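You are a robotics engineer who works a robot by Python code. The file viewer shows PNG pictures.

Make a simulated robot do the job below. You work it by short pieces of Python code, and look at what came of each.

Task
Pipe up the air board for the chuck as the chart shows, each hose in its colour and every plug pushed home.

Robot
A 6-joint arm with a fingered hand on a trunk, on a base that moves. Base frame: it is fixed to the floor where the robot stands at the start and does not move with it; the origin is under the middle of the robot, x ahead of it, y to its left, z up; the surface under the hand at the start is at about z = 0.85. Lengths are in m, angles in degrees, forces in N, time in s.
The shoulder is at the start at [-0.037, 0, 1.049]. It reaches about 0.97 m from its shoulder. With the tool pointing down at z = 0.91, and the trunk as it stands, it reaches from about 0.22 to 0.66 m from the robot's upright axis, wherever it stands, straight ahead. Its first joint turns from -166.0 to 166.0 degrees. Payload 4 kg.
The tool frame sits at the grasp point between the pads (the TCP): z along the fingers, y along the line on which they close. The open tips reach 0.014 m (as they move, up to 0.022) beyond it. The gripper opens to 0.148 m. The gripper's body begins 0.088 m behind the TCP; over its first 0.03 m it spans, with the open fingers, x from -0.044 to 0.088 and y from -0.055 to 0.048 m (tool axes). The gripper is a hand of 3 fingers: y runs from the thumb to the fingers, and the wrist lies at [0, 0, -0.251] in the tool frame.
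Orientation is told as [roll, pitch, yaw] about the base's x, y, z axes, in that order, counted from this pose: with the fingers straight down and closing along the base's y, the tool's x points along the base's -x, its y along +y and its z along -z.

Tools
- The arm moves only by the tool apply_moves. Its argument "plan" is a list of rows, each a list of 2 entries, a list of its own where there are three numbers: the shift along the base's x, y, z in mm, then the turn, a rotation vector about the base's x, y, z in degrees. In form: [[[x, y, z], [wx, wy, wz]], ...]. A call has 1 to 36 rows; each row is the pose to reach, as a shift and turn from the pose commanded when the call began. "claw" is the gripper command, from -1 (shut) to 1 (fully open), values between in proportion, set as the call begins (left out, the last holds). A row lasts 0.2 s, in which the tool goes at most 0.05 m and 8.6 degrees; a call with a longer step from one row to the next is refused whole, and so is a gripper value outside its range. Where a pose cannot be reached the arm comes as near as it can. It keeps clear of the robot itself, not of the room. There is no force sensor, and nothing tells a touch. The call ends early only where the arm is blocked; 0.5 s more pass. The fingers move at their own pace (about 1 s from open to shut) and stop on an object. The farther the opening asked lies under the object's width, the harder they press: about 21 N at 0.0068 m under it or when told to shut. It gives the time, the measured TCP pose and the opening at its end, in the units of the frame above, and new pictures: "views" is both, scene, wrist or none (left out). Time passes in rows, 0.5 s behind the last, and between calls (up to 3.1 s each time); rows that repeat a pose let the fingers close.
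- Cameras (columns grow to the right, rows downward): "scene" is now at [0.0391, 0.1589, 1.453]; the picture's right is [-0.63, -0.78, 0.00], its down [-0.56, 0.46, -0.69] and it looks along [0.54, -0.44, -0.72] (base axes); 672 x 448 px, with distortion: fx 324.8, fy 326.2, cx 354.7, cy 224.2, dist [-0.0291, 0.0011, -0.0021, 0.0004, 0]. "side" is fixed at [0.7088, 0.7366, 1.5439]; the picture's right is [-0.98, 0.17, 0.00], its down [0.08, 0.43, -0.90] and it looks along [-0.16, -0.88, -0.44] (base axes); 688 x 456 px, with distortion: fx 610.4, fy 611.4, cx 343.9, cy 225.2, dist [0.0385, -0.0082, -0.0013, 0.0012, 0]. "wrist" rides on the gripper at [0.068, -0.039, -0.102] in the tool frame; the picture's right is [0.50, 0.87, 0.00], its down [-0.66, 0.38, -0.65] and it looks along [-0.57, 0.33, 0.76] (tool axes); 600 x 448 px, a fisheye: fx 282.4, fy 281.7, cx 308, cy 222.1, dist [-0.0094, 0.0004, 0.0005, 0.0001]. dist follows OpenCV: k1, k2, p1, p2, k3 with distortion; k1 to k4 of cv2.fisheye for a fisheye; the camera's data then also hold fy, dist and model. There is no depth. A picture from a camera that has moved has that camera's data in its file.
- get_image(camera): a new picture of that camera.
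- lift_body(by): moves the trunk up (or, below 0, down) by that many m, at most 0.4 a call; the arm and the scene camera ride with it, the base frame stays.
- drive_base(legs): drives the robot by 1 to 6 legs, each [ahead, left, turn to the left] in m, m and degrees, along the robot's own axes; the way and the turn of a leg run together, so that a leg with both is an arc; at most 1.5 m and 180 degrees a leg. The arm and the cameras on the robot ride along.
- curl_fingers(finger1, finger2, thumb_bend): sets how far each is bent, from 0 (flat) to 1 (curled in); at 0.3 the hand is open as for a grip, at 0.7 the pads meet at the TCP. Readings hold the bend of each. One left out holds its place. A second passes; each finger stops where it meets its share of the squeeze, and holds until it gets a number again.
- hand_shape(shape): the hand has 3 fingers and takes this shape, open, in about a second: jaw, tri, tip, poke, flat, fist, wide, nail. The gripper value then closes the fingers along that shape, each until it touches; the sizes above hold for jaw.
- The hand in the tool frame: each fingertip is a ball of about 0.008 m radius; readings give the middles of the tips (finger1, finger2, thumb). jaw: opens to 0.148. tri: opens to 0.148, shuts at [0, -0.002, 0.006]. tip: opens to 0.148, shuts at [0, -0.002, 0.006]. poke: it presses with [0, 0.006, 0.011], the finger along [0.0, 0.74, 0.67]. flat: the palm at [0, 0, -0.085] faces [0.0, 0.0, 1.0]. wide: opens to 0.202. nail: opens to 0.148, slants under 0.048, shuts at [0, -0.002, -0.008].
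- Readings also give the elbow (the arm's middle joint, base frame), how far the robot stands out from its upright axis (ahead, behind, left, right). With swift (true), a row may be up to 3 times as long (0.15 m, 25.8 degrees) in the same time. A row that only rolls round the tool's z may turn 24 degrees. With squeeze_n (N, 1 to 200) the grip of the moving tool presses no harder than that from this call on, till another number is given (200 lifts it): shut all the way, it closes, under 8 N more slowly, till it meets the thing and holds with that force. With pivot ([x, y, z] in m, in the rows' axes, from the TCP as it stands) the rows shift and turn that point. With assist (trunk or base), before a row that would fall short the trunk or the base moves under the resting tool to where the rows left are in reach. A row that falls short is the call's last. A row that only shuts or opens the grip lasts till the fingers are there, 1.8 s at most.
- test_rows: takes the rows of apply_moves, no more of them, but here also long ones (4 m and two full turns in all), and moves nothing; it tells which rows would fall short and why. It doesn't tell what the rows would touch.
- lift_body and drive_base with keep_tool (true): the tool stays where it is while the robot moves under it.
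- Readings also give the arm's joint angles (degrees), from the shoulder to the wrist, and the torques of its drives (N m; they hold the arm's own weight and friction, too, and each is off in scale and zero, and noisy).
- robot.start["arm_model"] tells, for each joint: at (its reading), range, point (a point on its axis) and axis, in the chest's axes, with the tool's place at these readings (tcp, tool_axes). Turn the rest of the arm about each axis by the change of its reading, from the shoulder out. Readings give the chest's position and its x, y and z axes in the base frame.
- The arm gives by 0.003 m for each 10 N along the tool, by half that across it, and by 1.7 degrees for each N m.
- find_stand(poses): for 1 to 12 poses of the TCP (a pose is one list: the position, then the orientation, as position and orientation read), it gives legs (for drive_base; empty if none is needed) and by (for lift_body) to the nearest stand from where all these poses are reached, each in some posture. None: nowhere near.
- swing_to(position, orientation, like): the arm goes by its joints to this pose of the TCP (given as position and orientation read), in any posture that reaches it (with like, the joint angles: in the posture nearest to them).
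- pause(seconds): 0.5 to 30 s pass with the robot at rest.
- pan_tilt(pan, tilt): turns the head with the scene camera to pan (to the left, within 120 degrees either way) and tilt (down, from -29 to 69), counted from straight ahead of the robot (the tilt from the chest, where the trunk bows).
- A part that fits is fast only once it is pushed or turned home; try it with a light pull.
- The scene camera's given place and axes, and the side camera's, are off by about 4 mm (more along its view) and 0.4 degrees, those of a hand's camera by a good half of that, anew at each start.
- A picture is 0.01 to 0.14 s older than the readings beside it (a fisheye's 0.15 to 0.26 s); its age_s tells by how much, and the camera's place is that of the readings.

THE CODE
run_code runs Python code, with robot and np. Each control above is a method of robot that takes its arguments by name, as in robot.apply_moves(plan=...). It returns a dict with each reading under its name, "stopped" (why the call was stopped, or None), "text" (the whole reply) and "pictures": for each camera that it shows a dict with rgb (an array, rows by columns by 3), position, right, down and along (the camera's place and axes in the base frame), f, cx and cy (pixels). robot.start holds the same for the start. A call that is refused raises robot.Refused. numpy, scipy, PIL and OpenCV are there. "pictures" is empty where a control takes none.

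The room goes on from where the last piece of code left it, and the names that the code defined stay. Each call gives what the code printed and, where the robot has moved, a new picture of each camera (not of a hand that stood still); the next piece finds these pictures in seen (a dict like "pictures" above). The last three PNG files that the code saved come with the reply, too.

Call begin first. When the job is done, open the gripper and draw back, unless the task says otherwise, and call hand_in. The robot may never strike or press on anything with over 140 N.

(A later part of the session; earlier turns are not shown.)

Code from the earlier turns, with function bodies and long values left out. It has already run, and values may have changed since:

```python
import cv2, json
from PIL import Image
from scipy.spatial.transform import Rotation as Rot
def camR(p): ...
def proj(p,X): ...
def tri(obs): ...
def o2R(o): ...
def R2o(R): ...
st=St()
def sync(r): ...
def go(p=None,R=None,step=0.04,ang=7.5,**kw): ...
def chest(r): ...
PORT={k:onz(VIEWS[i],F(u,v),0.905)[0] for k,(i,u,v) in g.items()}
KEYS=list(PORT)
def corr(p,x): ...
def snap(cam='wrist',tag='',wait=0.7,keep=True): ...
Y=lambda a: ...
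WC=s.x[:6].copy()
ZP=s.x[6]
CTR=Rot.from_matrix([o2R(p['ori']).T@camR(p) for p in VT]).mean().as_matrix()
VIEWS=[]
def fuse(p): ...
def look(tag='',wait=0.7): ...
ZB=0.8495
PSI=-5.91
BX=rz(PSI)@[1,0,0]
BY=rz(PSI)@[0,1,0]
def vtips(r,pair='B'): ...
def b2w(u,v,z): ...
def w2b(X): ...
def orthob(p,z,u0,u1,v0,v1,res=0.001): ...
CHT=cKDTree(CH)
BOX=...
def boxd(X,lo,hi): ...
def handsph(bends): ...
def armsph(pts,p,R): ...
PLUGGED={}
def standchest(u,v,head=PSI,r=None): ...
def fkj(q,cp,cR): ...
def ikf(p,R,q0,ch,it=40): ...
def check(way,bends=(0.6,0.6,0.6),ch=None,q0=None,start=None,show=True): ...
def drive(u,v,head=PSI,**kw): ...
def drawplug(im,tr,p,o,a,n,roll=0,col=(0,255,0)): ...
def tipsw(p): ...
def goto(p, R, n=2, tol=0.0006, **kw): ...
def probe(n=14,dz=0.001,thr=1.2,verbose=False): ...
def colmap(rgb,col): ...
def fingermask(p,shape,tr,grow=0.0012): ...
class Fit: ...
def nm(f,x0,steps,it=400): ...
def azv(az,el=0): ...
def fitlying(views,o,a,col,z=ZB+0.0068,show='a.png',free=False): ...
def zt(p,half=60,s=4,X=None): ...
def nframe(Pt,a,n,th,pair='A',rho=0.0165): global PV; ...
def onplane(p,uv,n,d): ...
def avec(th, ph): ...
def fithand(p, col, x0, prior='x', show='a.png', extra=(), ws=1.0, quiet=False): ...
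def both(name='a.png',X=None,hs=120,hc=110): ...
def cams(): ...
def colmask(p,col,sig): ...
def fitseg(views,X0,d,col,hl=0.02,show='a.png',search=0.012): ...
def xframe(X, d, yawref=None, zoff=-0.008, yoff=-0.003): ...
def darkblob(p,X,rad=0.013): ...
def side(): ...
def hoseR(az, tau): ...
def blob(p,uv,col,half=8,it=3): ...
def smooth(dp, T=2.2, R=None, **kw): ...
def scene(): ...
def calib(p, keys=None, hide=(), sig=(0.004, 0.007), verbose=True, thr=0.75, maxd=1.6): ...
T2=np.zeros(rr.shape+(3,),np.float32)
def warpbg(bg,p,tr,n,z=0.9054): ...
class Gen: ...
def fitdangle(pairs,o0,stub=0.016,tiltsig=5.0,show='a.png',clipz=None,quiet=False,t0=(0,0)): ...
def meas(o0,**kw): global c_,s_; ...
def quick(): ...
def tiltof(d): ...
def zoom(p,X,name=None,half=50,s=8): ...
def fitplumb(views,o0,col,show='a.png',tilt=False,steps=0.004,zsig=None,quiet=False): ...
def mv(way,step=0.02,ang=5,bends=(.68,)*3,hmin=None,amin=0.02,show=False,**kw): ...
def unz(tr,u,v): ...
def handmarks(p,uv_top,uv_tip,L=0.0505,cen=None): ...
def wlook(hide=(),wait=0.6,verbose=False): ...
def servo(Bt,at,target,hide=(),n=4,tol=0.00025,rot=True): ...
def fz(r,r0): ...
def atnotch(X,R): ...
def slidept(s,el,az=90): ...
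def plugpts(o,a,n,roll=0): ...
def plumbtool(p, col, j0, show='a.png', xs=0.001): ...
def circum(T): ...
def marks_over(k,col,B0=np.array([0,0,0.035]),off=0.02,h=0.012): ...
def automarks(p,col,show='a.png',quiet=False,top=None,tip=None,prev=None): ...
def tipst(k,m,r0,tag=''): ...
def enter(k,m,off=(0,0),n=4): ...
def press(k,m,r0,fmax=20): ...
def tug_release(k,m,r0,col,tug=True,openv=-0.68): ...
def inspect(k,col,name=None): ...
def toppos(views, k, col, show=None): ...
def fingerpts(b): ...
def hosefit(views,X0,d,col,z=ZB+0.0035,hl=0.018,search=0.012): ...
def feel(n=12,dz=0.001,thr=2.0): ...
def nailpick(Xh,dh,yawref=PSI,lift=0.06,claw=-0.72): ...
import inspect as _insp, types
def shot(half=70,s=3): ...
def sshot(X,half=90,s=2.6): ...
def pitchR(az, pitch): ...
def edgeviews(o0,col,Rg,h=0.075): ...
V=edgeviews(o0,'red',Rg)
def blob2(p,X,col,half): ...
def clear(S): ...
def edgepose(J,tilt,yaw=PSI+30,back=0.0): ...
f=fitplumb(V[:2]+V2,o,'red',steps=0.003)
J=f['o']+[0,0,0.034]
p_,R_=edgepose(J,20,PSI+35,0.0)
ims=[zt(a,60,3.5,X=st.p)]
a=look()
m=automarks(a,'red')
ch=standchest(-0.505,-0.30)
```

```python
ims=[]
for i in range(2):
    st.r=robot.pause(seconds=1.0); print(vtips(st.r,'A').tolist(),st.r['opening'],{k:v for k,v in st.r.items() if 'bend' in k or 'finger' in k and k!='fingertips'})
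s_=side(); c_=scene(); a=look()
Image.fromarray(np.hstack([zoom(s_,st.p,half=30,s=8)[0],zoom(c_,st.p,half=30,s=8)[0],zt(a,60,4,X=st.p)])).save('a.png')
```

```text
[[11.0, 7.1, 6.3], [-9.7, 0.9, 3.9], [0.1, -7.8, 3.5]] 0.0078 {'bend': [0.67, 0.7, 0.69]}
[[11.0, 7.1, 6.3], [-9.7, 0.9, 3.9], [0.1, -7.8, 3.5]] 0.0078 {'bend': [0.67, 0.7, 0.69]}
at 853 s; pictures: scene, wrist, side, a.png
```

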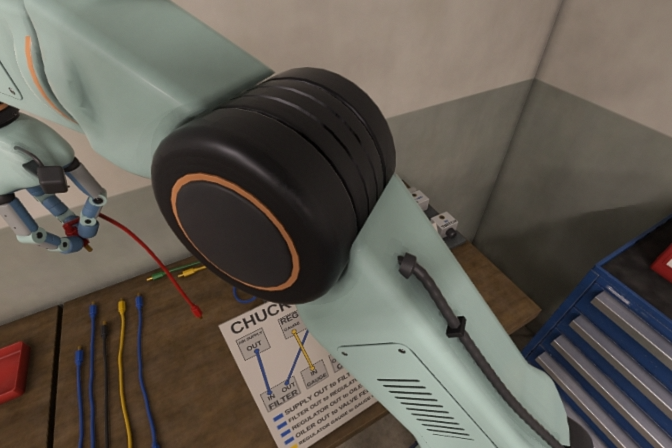

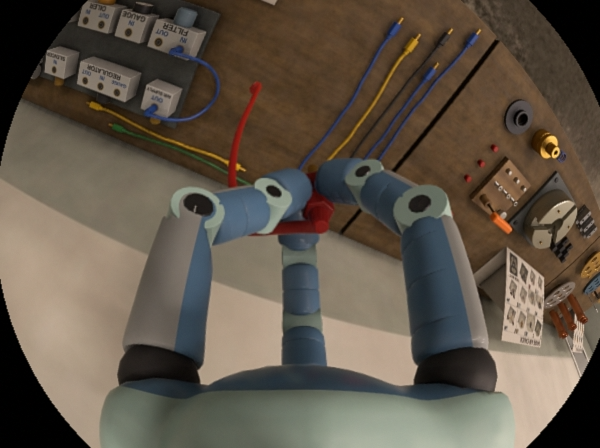

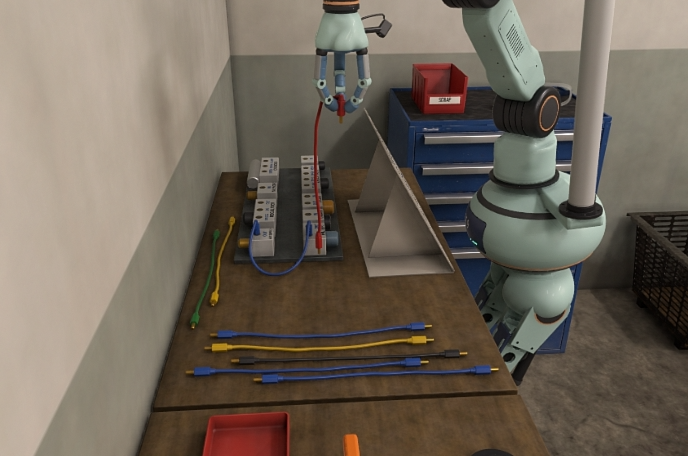

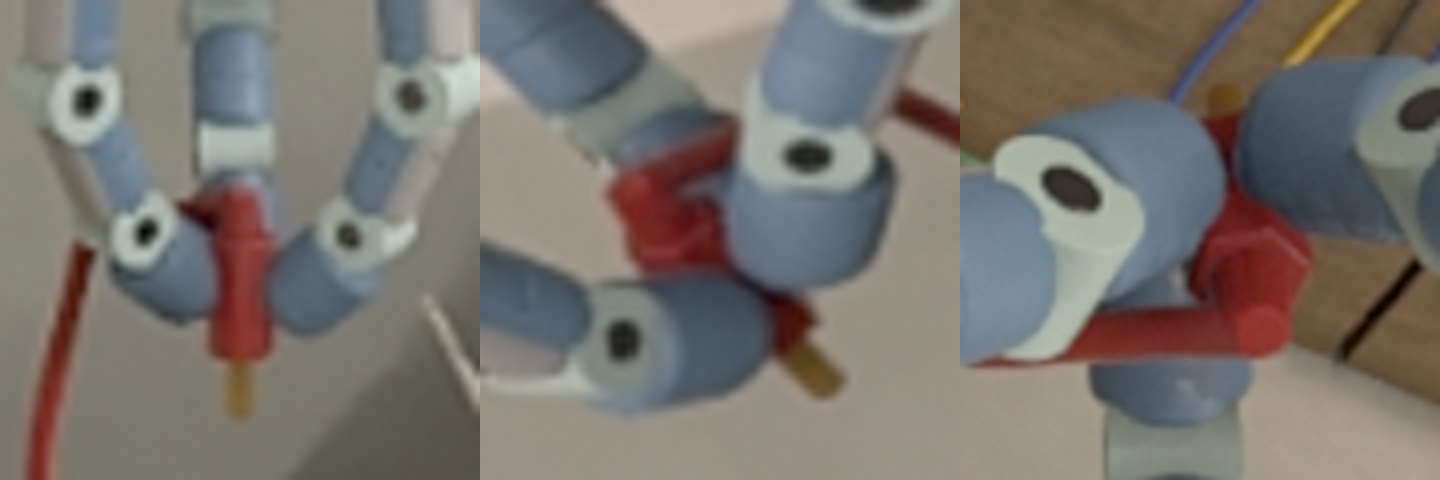

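```python
trs=[zoom(s_,st.p,half=30,s=8)[1],zoom(c_,st.p,half=30,s=8)[1],zoom(a,st.p,half=60,s=4)[1]]
cams_=[s_,c_,a]
for nm_,pk in (('top',[(240,197),(150,185),(305,335)]),('tip',[(238,418),(355,385),(265,100)])):
    obs=[(p,unz(t,*q)) for p,t,q in zip(cams_,trs,pk)]
    for sel in ((0,2),(1,2),(0,1)):
        X=tri([obs[i] for i in sel]); X=X[0] if isinstance(X,tuple) else X
        print(nm_,sel,((X-a['tp'])@a['tR']*1000).round(1))
ims=[]
for p,h,s in ((s_,30,8),(c_,30,8),(a,60,4)):
    im,tr=zoom(p,st.p,half=h,s=s)
    for t in a['tips']:
        X=a['tp']+a['tR']@t; q=(proj(p,X)[0]-tr[:2]+.5)*s-.5; cv2.circle(im,(int(q[0]),int(q[1])),int(0.008/np.linalg.norm(X-p['position'])*p['f']*s),(0,255,0),1)
    ims.append(im)
Image.fromarray(np.hstack(ims)).save('a.png')
```

```text
top (0, 2) [  0.2   7.3 -12.9]
top (1, 2) [  6.7   2.3 -20.7]
top (0, 1) [ -1.    5.7 -13.8]
tip (0, 2) [-0.6  3.8 36.4]
tip (1, 2) [ 1.8  1.2 30.9]
tip (0, 1) [-1.7  2.7 35.5]
at 853 s; pictures: a.png
```

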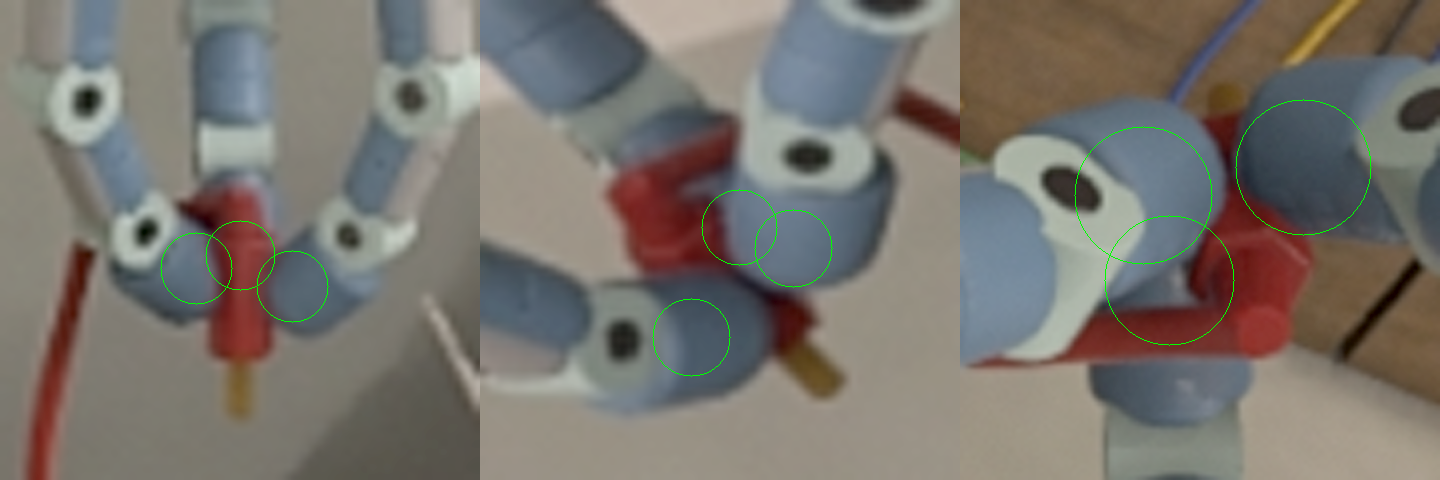

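```python
mv([(b2w(-0.07,0.13,1.32),Y(PSI))],step=0.012,show=True)
drive(-0.505,-0.30)
way=[(b2w(-0.05,-0.10,1.32),Y(-60)),(b2w(-0.04,-0.2,1.32),Y(-140)),(b2w(-0.04,-0.30,1.31),Y(-212))]
mv(way,step=0.012,ang=6,show=True)
a=look(wait=1.5); print(vtips(st.r,'A').tolist(),st.r['opening'])
robot.pan_tilt(pan=0,tilt=45)
s_,c_=both('a.png',X=b2w(0,-0.3,1.05),hs=110,hc=200)
```

```text
end [-32.  19.   0.  58.  -3.  99. -53.] e 0.0000 marg [128.  93.  52. 161.  16. 119.] min|J6| 96 jump 2 arm {} hand {}
base [-0.5076 -0.2976] -5.2 tcp [-0.0718 -0.0347  1.3198] [-31.6, 19.0, 0.0, 57.2, -3.0, 99.0, -57.8]
end [  1.  11.   0.  70.   0.  94. 121.] e 0.0000 marg [133.  95.  55. 161.  16.  51.] min|J6| 94 jump 5 arm {} hand {}
[[11.0, 7.1, 6.3], [-9.7, 0.9, 3.9], [0.2, -6.1, 4.3]] 0.008
at 871 s; pictures: scene, wrist, side, a.png
```

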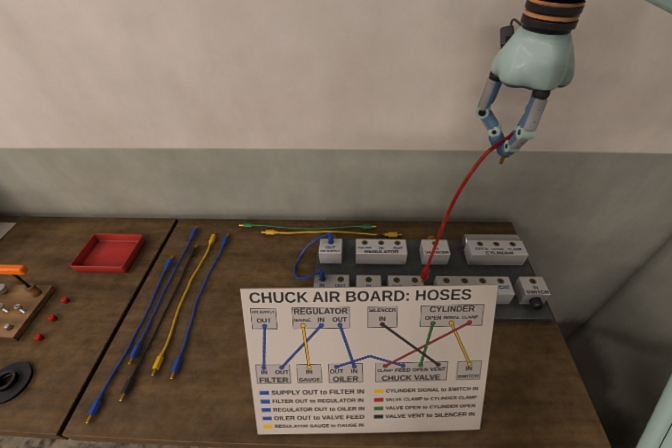

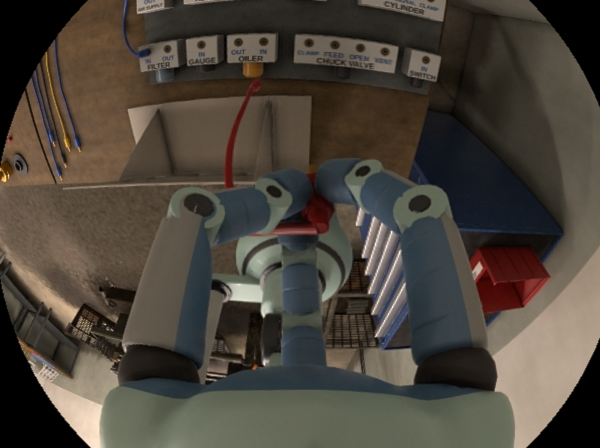

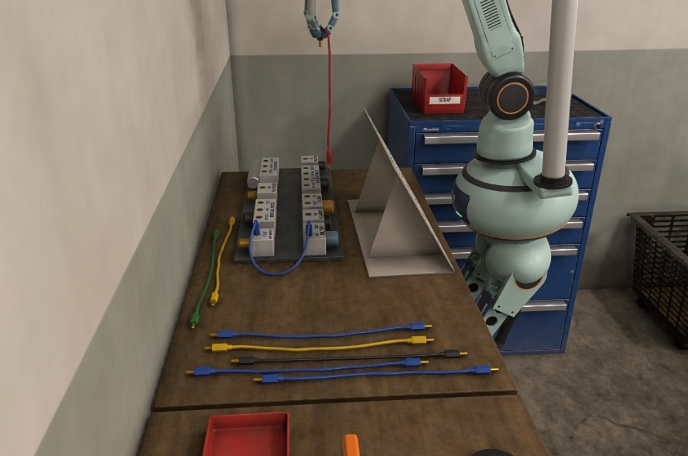

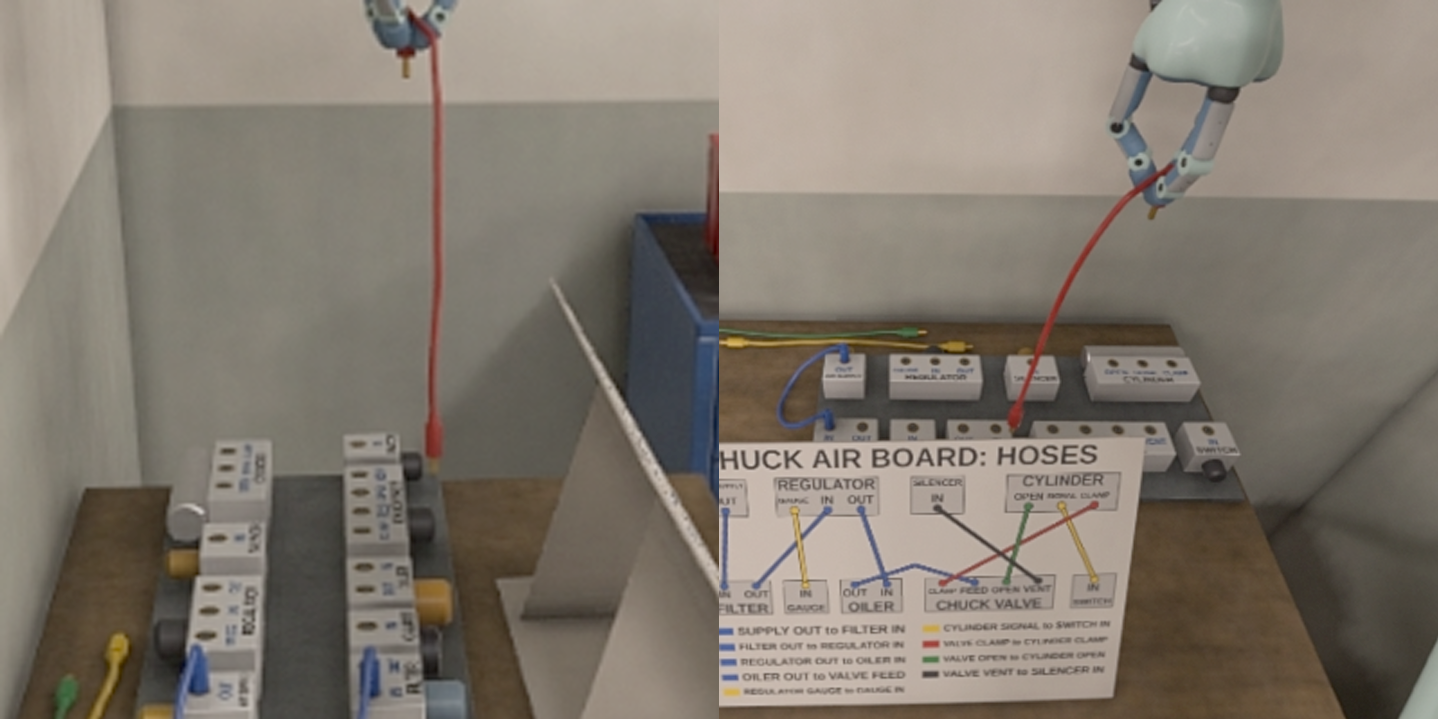

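```python
Rc=Y(-216)
way=[(b2w(-0.015,-0.335,1.27),Rc),(b2w(-0.005,-0.35,1.20),Rc),(b2w(0.04,-0.41,1.12),Rc),(b2w(0.09,-0.47,1.03),Rc),(b2w(0.115,-0.501,0.975),Rc)]
mv(way,step=0.012,show=True); st.r=robot.pause(seconds=0.5); print(vtips(st.r,'A').tolist(),st.r['opening'])
m=marks_over('CC','red'); print(m['ok'])
s_,c_=both(None)
Image.fromarray(np.hstack([m['im'],zoom(s_,st.p,half=25,s=8)[0],zoom(c_,st.p,half=25,s=8)[0]])).save('a.png')
```

```text
end [ 19.  53.   0.  54.   2.  68. 107.] e 0.0000 marg [145.  65.  52. 162.  24.  51.] min|J6| 68 jump 4 arm {} hand {}
[[11.0, 7.1, 6.3], [-9.7, 0.9, 3.9], [-0.4, -5.6, 3.4]] 0.008
top [  2.7   5.7 -15.8] tip [-0.6  3.5 34. ] tilt x,y [-3.8 -2.5] res [-0.   2.1  2.6  0.3]
   px [321.3 228.1] [311.4 170.5] scores 0.78 0.64
True
at 883 s; pictures: scene, wrist, side, a.png
```

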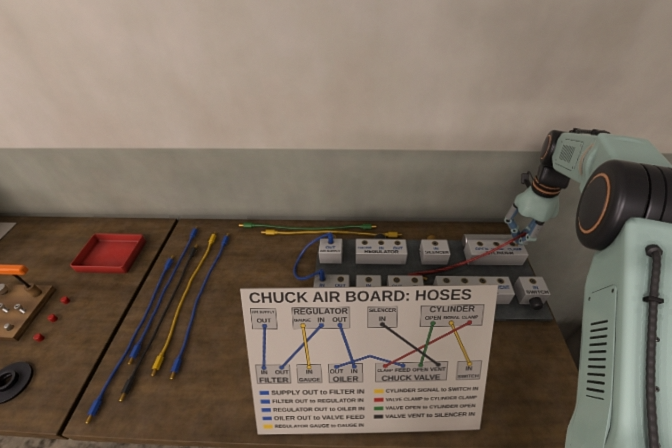

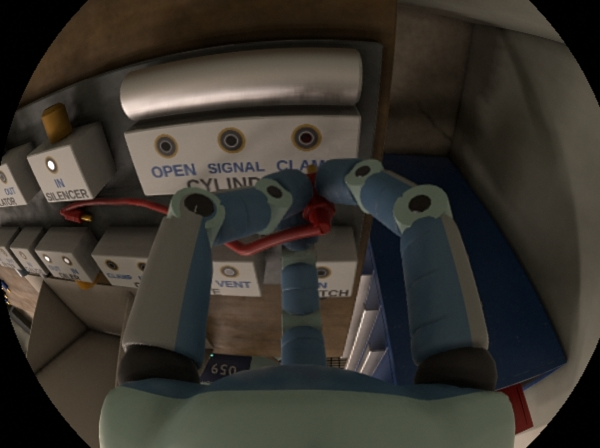

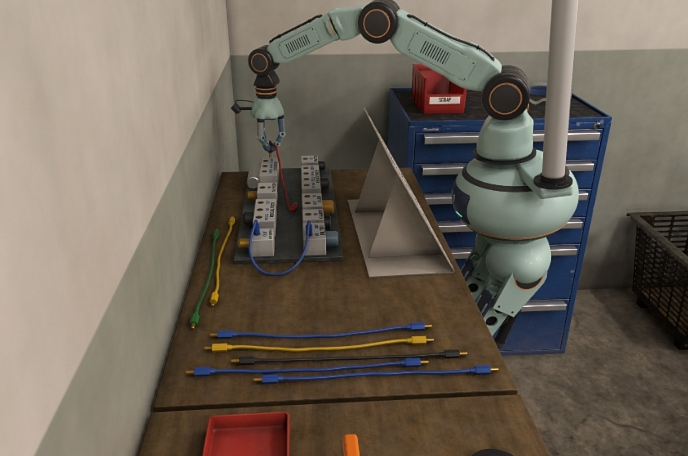

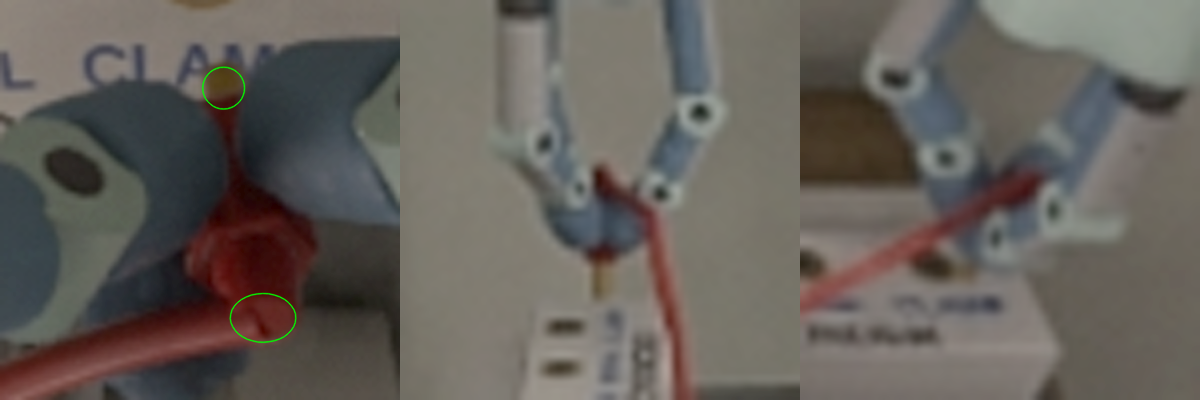

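```python
v=wlook(); A,B,a_=handmarks(v,m['top'],m['tip'],L=0.05,cen=np.array([0.0,0.0064,0.005])); m.update(A=A,B=B,a=a_)
ok,r0,v=enter('CC',m); print(ok,vtips(st.r,'A').tolist())
s_=side()
Image.fromarray(np.hstack([zt(v,50,4),zoom(s_,PORT['CC']+[0,0,0.015],half=20,s=10)[0]])).save('a.png')
```

```text
top [  0.7   7.  -13.2] tip [-1.9  4.3 36.7] tilt x,y [-3.  -3.1] res [ 0.  -0.6 -0.7 -0.1]
  tip-port [-17.39  -3.69  12.01] tilt [-0.8  4.2]
  tip-port [ 0.78 -0.17  3.51] tilt [0.1 0.1]
  tip-port [1.86 1.24 2.3 ] tilt [0.1 0.1]
  tip-port [-2.75 -0.79  5.05] tilt [0.1 0.1]
  tip-port [ 1.88 -0.36  3.2 ] tilt [0.1 0.1]
enter [([2.1, 0.4, 2.2], 0), ([1.6, 0.5, 0.9], np.float64(0.5)), ([1.6, 0.5, 0.6], np.float64(4.1)), ([1.7, 0.7, 0.5], np.float64(6.0))]
False [[12.0, 5.7, 6.1], [-9.7, 0.9, 3.9], [-0.4, -5.6, 3.4]]
at 893 s; pictures: scene, wrist, side, a.png
```

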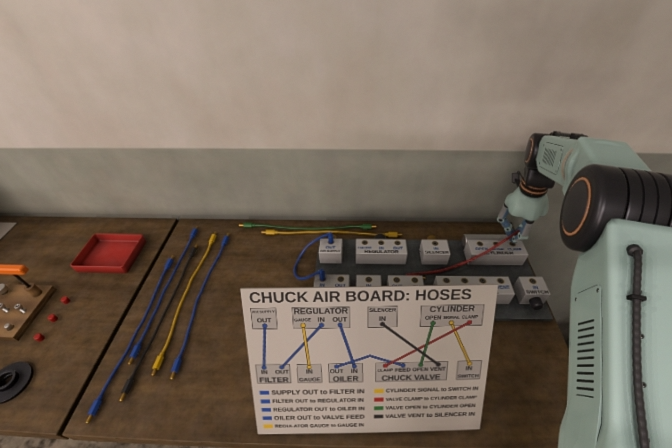

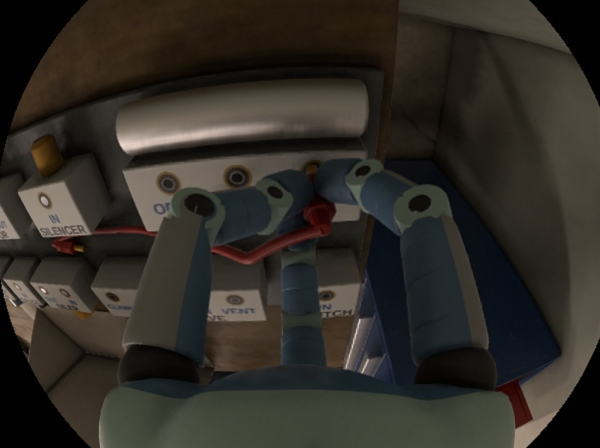

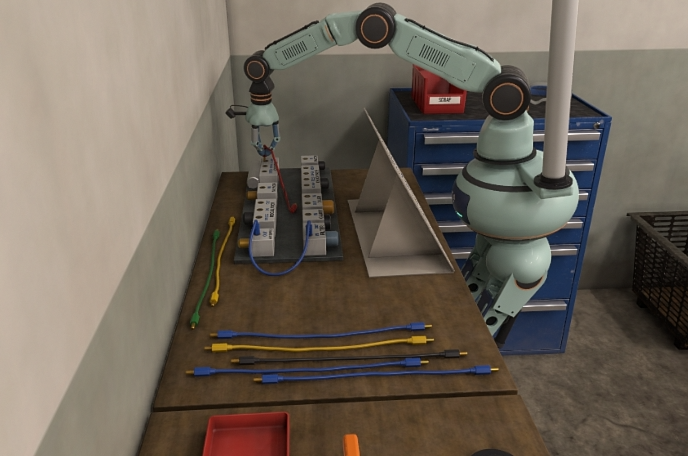

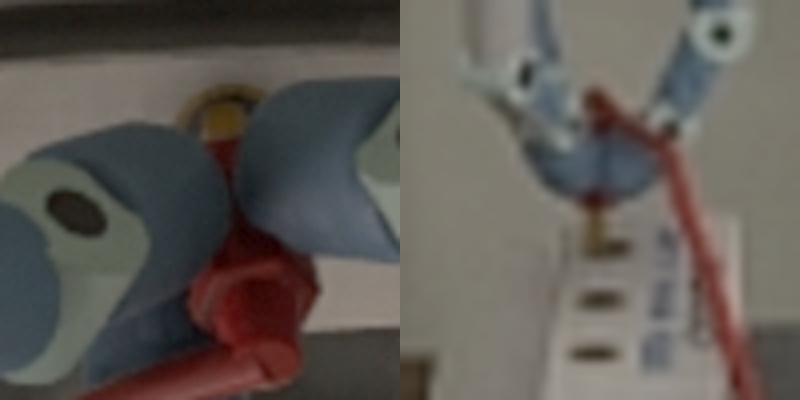

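```python
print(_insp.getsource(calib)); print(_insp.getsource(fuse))
go(st.p+[0,0,0.006],quiet=True)
def both_est(k,m,wait=0.6):
    v0=look(wait=wait); VIEWS.pop(); v=calib(v0,hide=(k,),sig=(0.0007,0.0015),thr=0.85,verbose=True,maxd=0.35)
    e=lambda p,R:((w2b(p+R@m['B'])-w2b(PORT[k]))*1000).round(2)
    print('cmd',e(st.p,st.R),'read',e(np.array(st.r['position']),o2R(st.r['orientation'])),'fused',e(v0['tp'],v0['tR']),'calib',e(v['tp'],v['tR'])); return v
for i in range(2): v=both_est('CC',m)
for i in range(3):
    go(st.p-0.0006*BX,quiet=True); v=both_est('CC',m)
```

```text
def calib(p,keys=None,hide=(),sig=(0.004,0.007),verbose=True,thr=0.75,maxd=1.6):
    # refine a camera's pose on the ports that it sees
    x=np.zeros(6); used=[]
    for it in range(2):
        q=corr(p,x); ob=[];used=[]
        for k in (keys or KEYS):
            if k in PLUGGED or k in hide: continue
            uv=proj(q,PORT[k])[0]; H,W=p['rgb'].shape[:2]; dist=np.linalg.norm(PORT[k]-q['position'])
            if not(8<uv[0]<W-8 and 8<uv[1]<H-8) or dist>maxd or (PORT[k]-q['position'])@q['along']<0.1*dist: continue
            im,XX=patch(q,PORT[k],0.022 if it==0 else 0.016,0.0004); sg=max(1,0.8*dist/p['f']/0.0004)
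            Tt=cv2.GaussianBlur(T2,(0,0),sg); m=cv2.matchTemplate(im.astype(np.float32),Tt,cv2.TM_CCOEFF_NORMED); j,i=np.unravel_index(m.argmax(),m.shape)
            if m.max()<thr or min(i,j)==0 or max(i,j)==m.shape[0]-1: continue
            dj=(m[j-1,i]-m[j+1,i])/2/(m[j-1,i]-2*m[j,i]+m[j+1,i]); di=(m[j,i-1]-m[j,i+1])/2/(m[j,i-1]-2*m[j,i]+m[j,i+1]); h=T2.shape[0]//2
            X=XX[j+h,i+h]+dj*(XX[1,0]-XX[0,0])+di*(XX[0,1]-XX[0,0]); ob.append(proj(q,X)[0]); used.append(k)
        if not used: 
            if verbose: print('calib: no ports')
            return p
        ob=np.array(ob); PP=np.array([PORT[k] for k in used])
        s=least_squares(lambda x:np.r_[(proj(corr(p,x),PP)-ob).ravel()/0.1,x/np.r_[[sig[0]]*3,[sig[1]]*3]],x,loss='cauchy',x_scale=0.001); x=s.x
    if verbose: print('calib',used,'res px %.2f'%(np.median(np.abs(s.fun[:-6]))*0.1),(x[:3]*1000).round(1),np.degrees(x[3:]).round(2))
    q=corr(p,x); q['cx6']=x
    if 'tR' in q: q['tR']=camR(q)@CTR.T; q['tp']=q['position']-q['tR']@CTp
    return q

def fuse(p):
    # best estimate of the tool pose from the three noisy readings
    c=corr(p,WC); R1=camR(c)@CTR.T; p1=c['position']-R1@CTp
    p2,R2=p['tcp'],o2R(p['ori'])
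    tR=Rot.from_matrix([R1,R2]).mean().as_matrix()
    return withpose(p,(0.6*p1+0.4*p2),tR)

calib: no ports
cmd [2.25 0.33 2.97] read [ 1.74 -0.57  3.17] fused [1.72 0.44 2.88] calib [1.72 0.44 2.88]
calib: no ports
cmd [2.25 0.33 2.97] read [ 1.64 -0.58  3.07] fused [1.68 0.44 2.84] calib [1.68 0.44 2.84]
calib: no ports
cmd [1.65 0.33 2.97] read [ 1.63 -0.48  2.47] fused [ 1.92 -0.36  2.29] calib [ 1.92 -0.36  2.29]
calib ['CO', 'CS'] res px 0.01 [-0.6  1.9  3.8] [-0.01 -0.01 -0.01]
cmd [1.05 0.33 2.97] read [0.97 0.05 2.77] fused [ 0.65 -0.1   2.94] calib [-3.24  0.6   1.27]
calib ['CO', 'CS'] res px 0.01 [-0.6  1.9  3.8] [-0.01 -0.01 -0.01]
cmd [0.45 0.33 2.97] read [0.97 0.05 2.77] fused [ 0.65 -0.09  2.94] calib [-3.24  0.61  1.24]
at 898 s; pictures: scene, wrist, side
```

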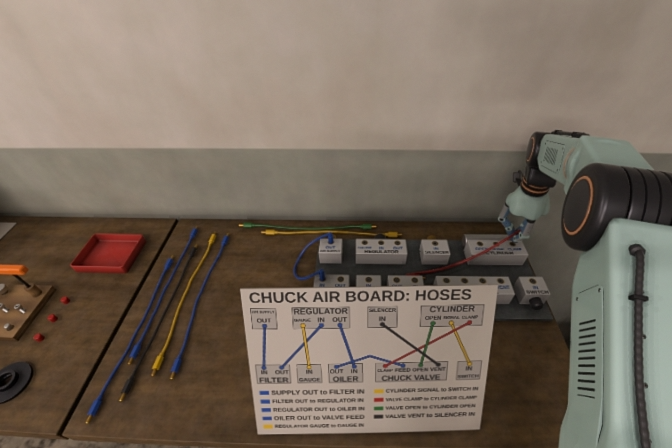

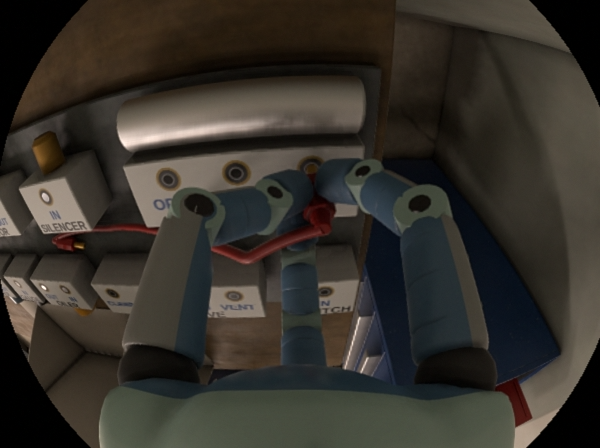

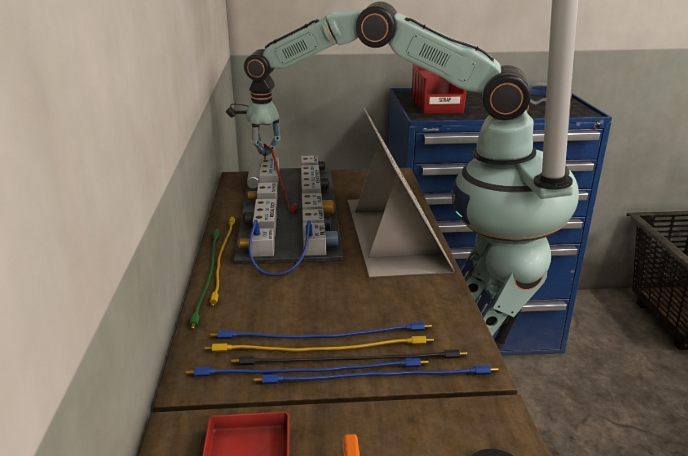

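```python
print(T2.shape)
v0=look(); VIEWS.pop()
go(st.p+[0,0,0.012]-0.014*BX,quiet=True); v1=look(); VIEWS.pop()
rows=[]
for v_ in (v0,v1):
    r_=[]
    for k in ('SIL','CO','CS','CC','SW','VV'):
        us=np.arange(0.016,-0.016,-0.00016); U,W=np.meshgrid(us,us,indexing='ij'); X=PORT[k]+U[...,None]*BX+W[...,None]*BY
        uv=proj(v_,X.reshape(-1,3)).astype(np.float32); im=cv2.remap(v_['rgb'],uv[:,0].reshape(U.shape),uv[:,1].reshape(U.shape),cv2.INTER_CUBIC)
        im=(255*(im/255.)**0.6).astype(np.uint8); cv2.drawMarker(im,(100,100),(0,255,0),cv2.MARKER_CROSS,14); r_.append(im)
    rows.append(np.hstack(r_))
Image.fromarray(np.vstack(rows)).save('a.png')
```

```text
(59, 59, 3)
at 900 s; pictures: scene, wrist, side, a.png
```

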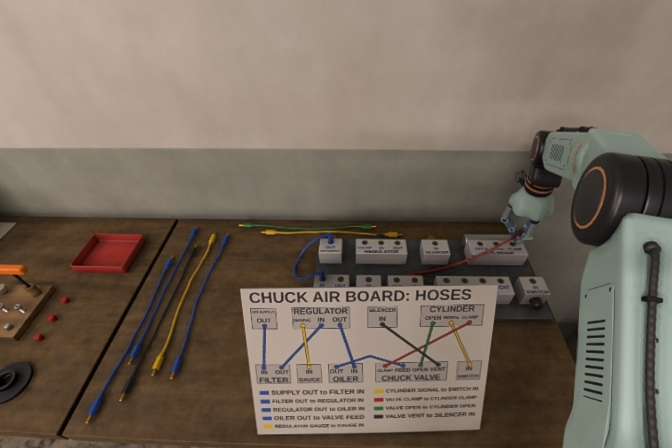

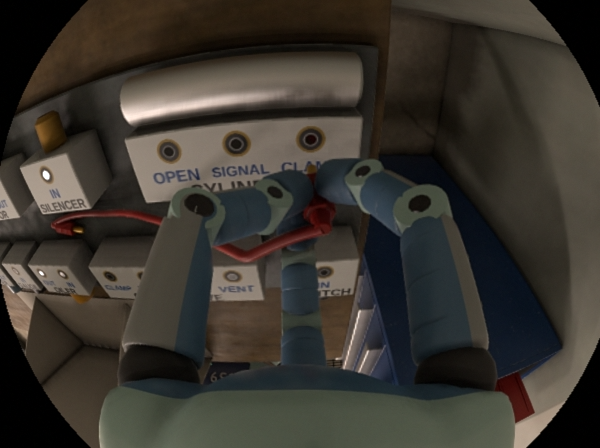

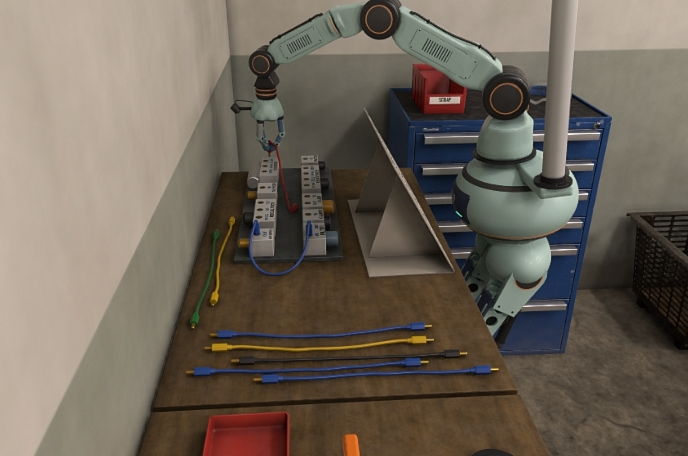

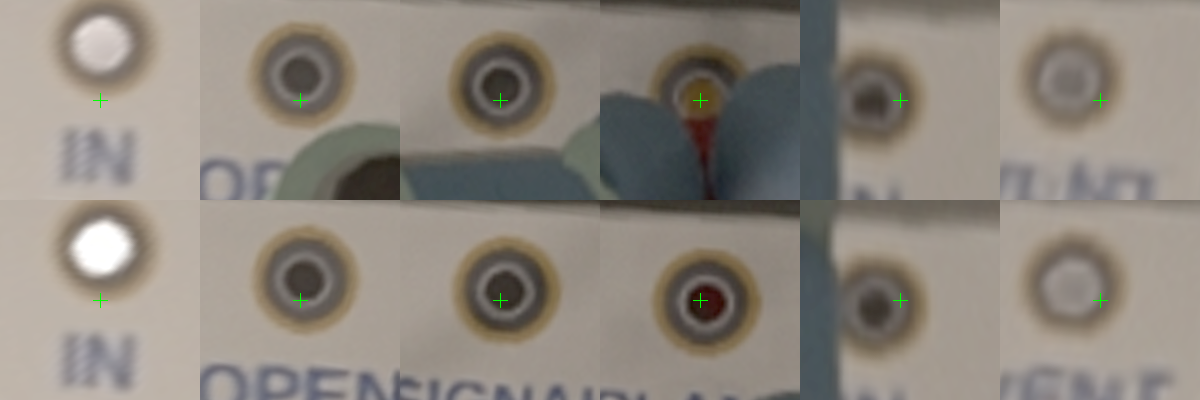

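```python
c_=scene(); s_=side()
c2=calib(c_,sig=(0.02,0.03),thr=0.6); s2=calib(s_,thr=0.6)
print({k:v for k,v in st.r.items() if k not in('text','pictures')})
ims=[]
for p in (c_,s_):
    im=orthob(p,ZP,-0.06,0.18,-0.56,0.06,res=0.0005)
    for k in KEYS:
        u,v_,_=w2b(PORT[k]); cv2.drawMarker(im,(int((0.06-v_)/0.0005),int((0.18-u)/0.0005)),(0,255,0),cv2.MARKER_CROSS,10)
    ims.append(im)
Image.fromarray(np.vstack(ims)).save('a.png')
print({k:(w2b(PORT[k])*1000).round(1).tolist() for k in KEYS}); print(WC)
```

```text
calib ['RG', 'RI', 'RO', 'SIL', 'CO', 'CS', 'CC', 'FO', 'GI', 'OO', 'OI', 'VC', 'VF', 'VO', 'VV', 'SW'] res px 0.03 [ 2.   3.9 -0.6] [0.06 0.06 0.13]
calib ['RG', 'RI', 'RO', 'GI', 'OO'] res px 0.01 [ 0.2 -0.5 -1. ] [-0.02 -0.01 -0.03]
{'stopped': None, 'clock': 899.7, 'position': [0.6241, -1.0151, 0.9565], 'orientation': [3.1, 2.9, 143.9], 'opening': 0.0077, 'shape': 'jaw', 'bend': [0.67, 0.7, 0.69], 'fingertips': [[0.012, 0.0057, 0.0061], [-0.0097, 0.0009, 0.0039], [-0.0004, -0.0056, 0.0034]], 'joint angles': [17.3, 50.2, 0.0, 62.0, -2.3, 60.3, 105.2], 'joint torques': [0.81, -24.09, 0.11, -6.27, -0.1, -0.01, -0.26], 'elbow': [0.3235, -0.8722, 1.3315], 'trunk travel left (down, up)': [-0.3, 0.017], 'robot x, y, heading': [0.0314, -0.7538, -5.2], 'stands out': [0.722, 0.26, 0.334, 0.261], 'chest position': [-0.0159, -0.7496, 1.1554], 'chest axes': [[0.9914, -0.085, -0.0992], [0.0854, 0.9963, 0.0], [0.0988, -0.0085, 0.9951]], 'head pan, tilt': [0.1, 45.1]}
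{'SUP': [120.4, -12.0, 905.4], 'RG': [120.2, -103.3, 905.4], 'RI': [120.2, -147.3, 905.4], 'RO': [120.2, -191.2, 905.4], 'SIL': [120.0, -292.3, 905.4], 'CO': [119.9, -413.0, 905.4], 'CS': [119.7, -456.9, 905.4], 'CC': [119.7, -500.9, 905.4], 'FI': [0.0, 0.0, 905.4], 'FO': [0.0, -44.1, 905.4], 'GI': [-0.0, -112.2, 905.4], 'OO': [-0.0, -180.3, 905.4], 'OI': [-0.0, -224.3, 905.4], 'VC': [0.1, -301.0, 905.4], 'VF': [0.0, -345.1, 905.4], 'VO': [0.1, -388.9, 905.4], 'VV': [0.0, -432.8, 905.4], 'SW': [-0.1, -511.6, 905.4]}
[ 0.0007  0.0004  0.0001 -0.0021 -0.0018  0.0043]
at 900 s; pictures: a.png
```

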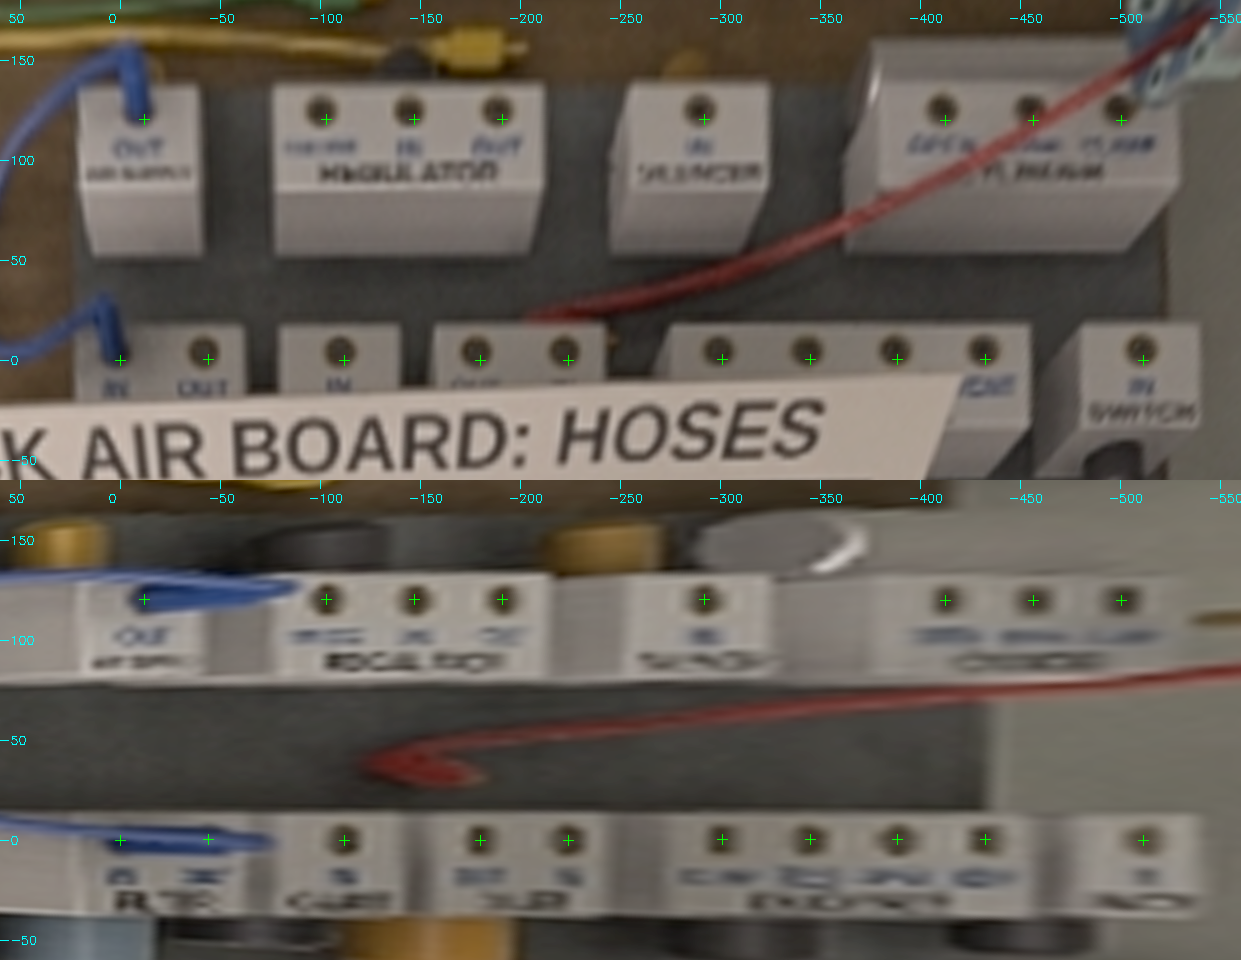

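```python
raw=snap(wait=0.5,keep=False)
R1=camR(corr(raw,WC))@CTR.T; R2=o2R(raw['ori']); print('cam vs ori',Rot.from_matrix(R2.T@R1).as_rotvec(degrees=True).round(2))
v1=fuse(raw); q=calib(v1,sig=(0.003,0.05),thr=0.6,maxd=0.4)
Rq_=q['tR']; print('calib vs fused, tool axes',Rot.from_matrix(v1['tR'].T@Rq_).as_rotvec(degrees=True).round(2),((q['tp']-v1['tp'])@v1['tR']*1000).round(1))
for V_ in (V[0],V[1]): print(V_['tp'],R2o(V_['tR']))
```

```text
cam vs ori [ 0.18  0.1  -4.9 ]
calib ['CO', 'CS', 'CC', 'VC', 'VV'] res px 0.02 [-4.1  0.1  0.2] [ 0.1   1.66 -1.87]
calib vs fused, tool axes [ 0.02  0.1  -2.5 ] [-0.3 -0.6  0.2]
[ 0.2263 -0.2289  0.8952] [-0.0884  0.1064 38.1707]
[ 0.2338 -0.2646  0.8745] [-0.0024  0.1521 38.1689]
at 900 s; pictures: scene, wrist, side
```

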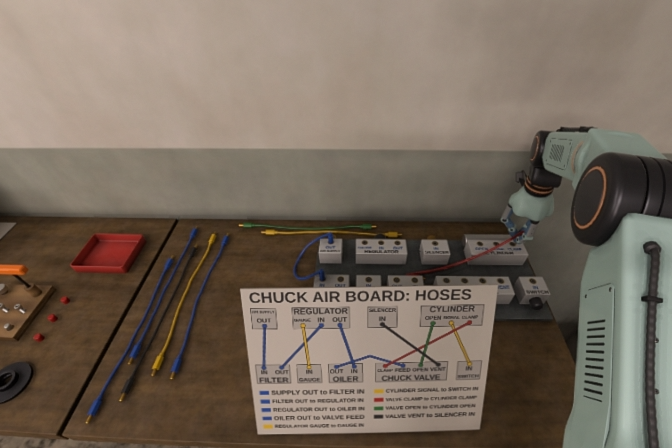

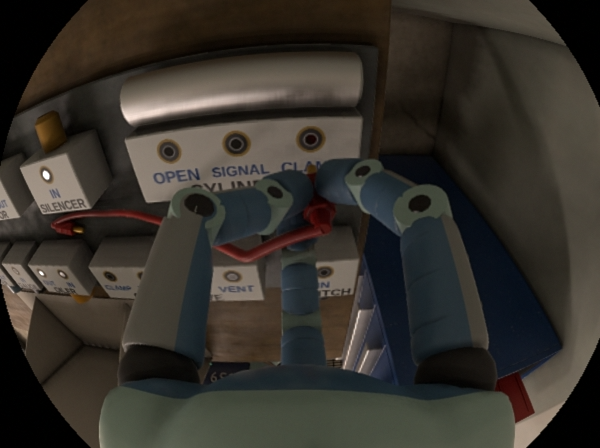

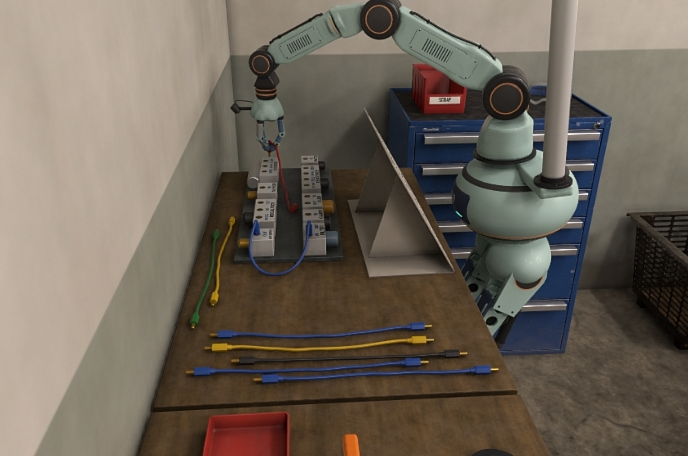

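```python
out=[]
for i,p in enumerate(VIEWS):
    if 'tR' in p and 'ori' in p:
        d=2*Rot.from_matrix(o2R(p['ori']).T@p['tR']).as_rotvec(degrees=True)
        out.append((i,round(d[2],1),int(p['J'][6]) if 'J' in p else None))
print(len(VIEWS)); print([(a_,float(b_),c_) for a_,b_,c_ in out[-110:]])
q=np.array(st.r['joint angles']); cp,cR=chest(st.r); pp,RR,_,_=fkj(q,cp,cR); print('fk vs ori',Rot.from_matrix(o2R(st.r['orientation']).T@RR).as_rotvec(degrees=True).round(2))
```

```text
81
[(0, -9.9, -37), (1, -9.9, -85), (2, -9.8, -42), (3, -9.8, -134), (4, -9.8, 74), (5, -9.7, 76), (6, -9.8, 76), (7, -9.8, 77), (8, -9.9, 65), (9, -9.8, 60), (10, -9.8, 61), (11, -9.9, 61), (12, -9.8, 68), (13, -9.8, 66), (14, -9.8, 66), (15, -9.8, 66), (16, -9.8, 66), (17, -9.9, 66), (18, -10.0, 66), (19, -9.8, 65), (20, -9.7, -92), (21, -9.9, -84), (22, -9.9, -82), (23, -9.8, -84), (24, -9.9, -88), (25, -9.8, -96), (26, -9.8, -96), (27, -9.8, -96), (28, -9.8, -80), (29, -9.8, -74), (30, -9.8, -74), (31, -9.9, -122), (32, -9.8, -29), (33, -9.7, -25), (34, -9.9, 40), (35, -9.9, 40), (36, -9.7, 35), (37, -10.0, -16), (38, -9.8, -29), (39, -9.8, -9), (40, -9.9, -37), (41, -9.7, -48), (42, -9.8, -40), (43, -9.8, -40), (44, -9.8, -40), (45, -9.9, -53), (46, -9.9, -102), (47, -9.7, 143), (48, -9.9, 93), (49, -9.9, 93), (50, -9.9, 108), (51, -10.0, 111), (52, -10.0, 113), (53, -9.9, 114), (54, -10.0, 115), (55, -9.9, 115), (56, -9.9, 115), (57, -10.0, 114), (58, -10.0, 114), (59, -10.0, 114), (60, -9.8, -8), (61, -9.9, -41), (62, -9.8, -40), (63, -9.8, -41), (64, -9.8, -41), (65, -9.8, -41), (66, -9.8, -41), (67, -9.8, -41), (68, -4.9, -17), (69, -4.9, -17), (70, -4.9, -20), (71, -4.9, -51), (72, -4.9, -51), (73, -5.1, 24), (74, -5.0, 32), (75, -5.0, 38), (76, -5.0, 42), (77, -5.0, 42), (78,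 -5.0, -51), (79, -5.0, -51), (80, -5.0, 115)]
fk vs ori [ 0.18  0.13 -4.89]
at 900 s; pictures: none, as the robot has not moved
```

```python
R0=np.diag([-1.,1.,-1.])
def clear(S):
    X=w2b(S[:,:3]); r=S[:,3]
    out={'chart':(CHT.query(X)[0]-r).min(),'wall':(0.264-X[:,0]-r).min(),'blocks':min((boxd(X,lo,hi)-r).min() for lo,hi in BOX),'bench':(boxd(X,np.array([-0.3375,-0.555,0.8]),np.array([0.3,1.5,ZB]))-r).min()}
    if PLUGGED: out['plugs']=min((boxd(X,w2b(PORT[k]),w2b(PORT[k])+[0,0,0.032])-0.007-r).min() for k in PLUGGED)
    return out
# which globals do my helpers use?
used=set()
for n_,f_ in list(globals().items()):
    if isinstance(f_,types.FunctionType) and f_.__code__.co_filename.startswith('code'):
        def names(c): 
            s=set(c.co_names)
            for k in c.co_consts:
                if isinstance(k,types.CodeType): s|=names(k)
            return s
        used|={x for x in names(f_.__code__) if x in globals() and not callable(globals()[x]) and not isinstance(globals()[x],types.ModuleType)}
print(sorted(used))
sync(robot.pause(seconds=0.5))
raw=snap(wait=0.5,keep=False); print('cam vs ori',Rot.from_matrix(o2R(raw['ori']).T@camR(corr(raw,WC))@CTR.T).as_rotvec(degrees=True).round(2))
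v=wlook(verbose=True); m=automarks(v,'red',prev=m); A,B,a_=handmarks(v,m['top'],m['tip'],L=0.05,cen=np.array([0.0,0.0064,0.005])); m.update(A=A,B=B,a=a_)
```

```text
['AM', 'BGc', 'BGs', 'BOX', 'BX', 'BY', 'CHT', 'CTR', 'CTp', 'IDX', 'J1', 'JA', 'JAT', 'JAu', 'JP', 'JR', 'KEYS', 'NAIL', 'NV', 'NV_', 'OK_', 'OU', 'OV', 'PAIR', 'PLUGGED', 'PORT', 'PSI', 'PV', 'R', 'R0', 'SC', 'SK', 'T', 'T2', 'TAX', 'TCP0', 'UP', 'VIEWS', 'Vv', 'WC', 'ZB', 'ZP', 'c_', 'd', 'ims', 'p', 'r', 'r_', 'robot', 's_', 'st']
cam vs ori [ 0.04 -0.01 -0.  ]
calib ['CO', 'CS', 'CC', 'VC', 'VV'] res px 0.02 [-0.8 -0.2  0.2] [ 0.02  0.05 -0.01]
top [  3.1   5.9 -16.3] tip [-0.4  3.3 33.5] tilt x,y [-4.1 -3. ] res [-0.   2.   2.4  0.3]
   px [322.3 228.4] [311.2 170.6] scores 0.72 0.60
top [  0.9   7.4 -13.4] tip [-1.9  4.2 36.4] tilt x,y [-3.2 -3.7] res [ 0.  -0.3 -0.4 -0. ]
at 902 s; pictures: scene, wrist, side, a.png
```

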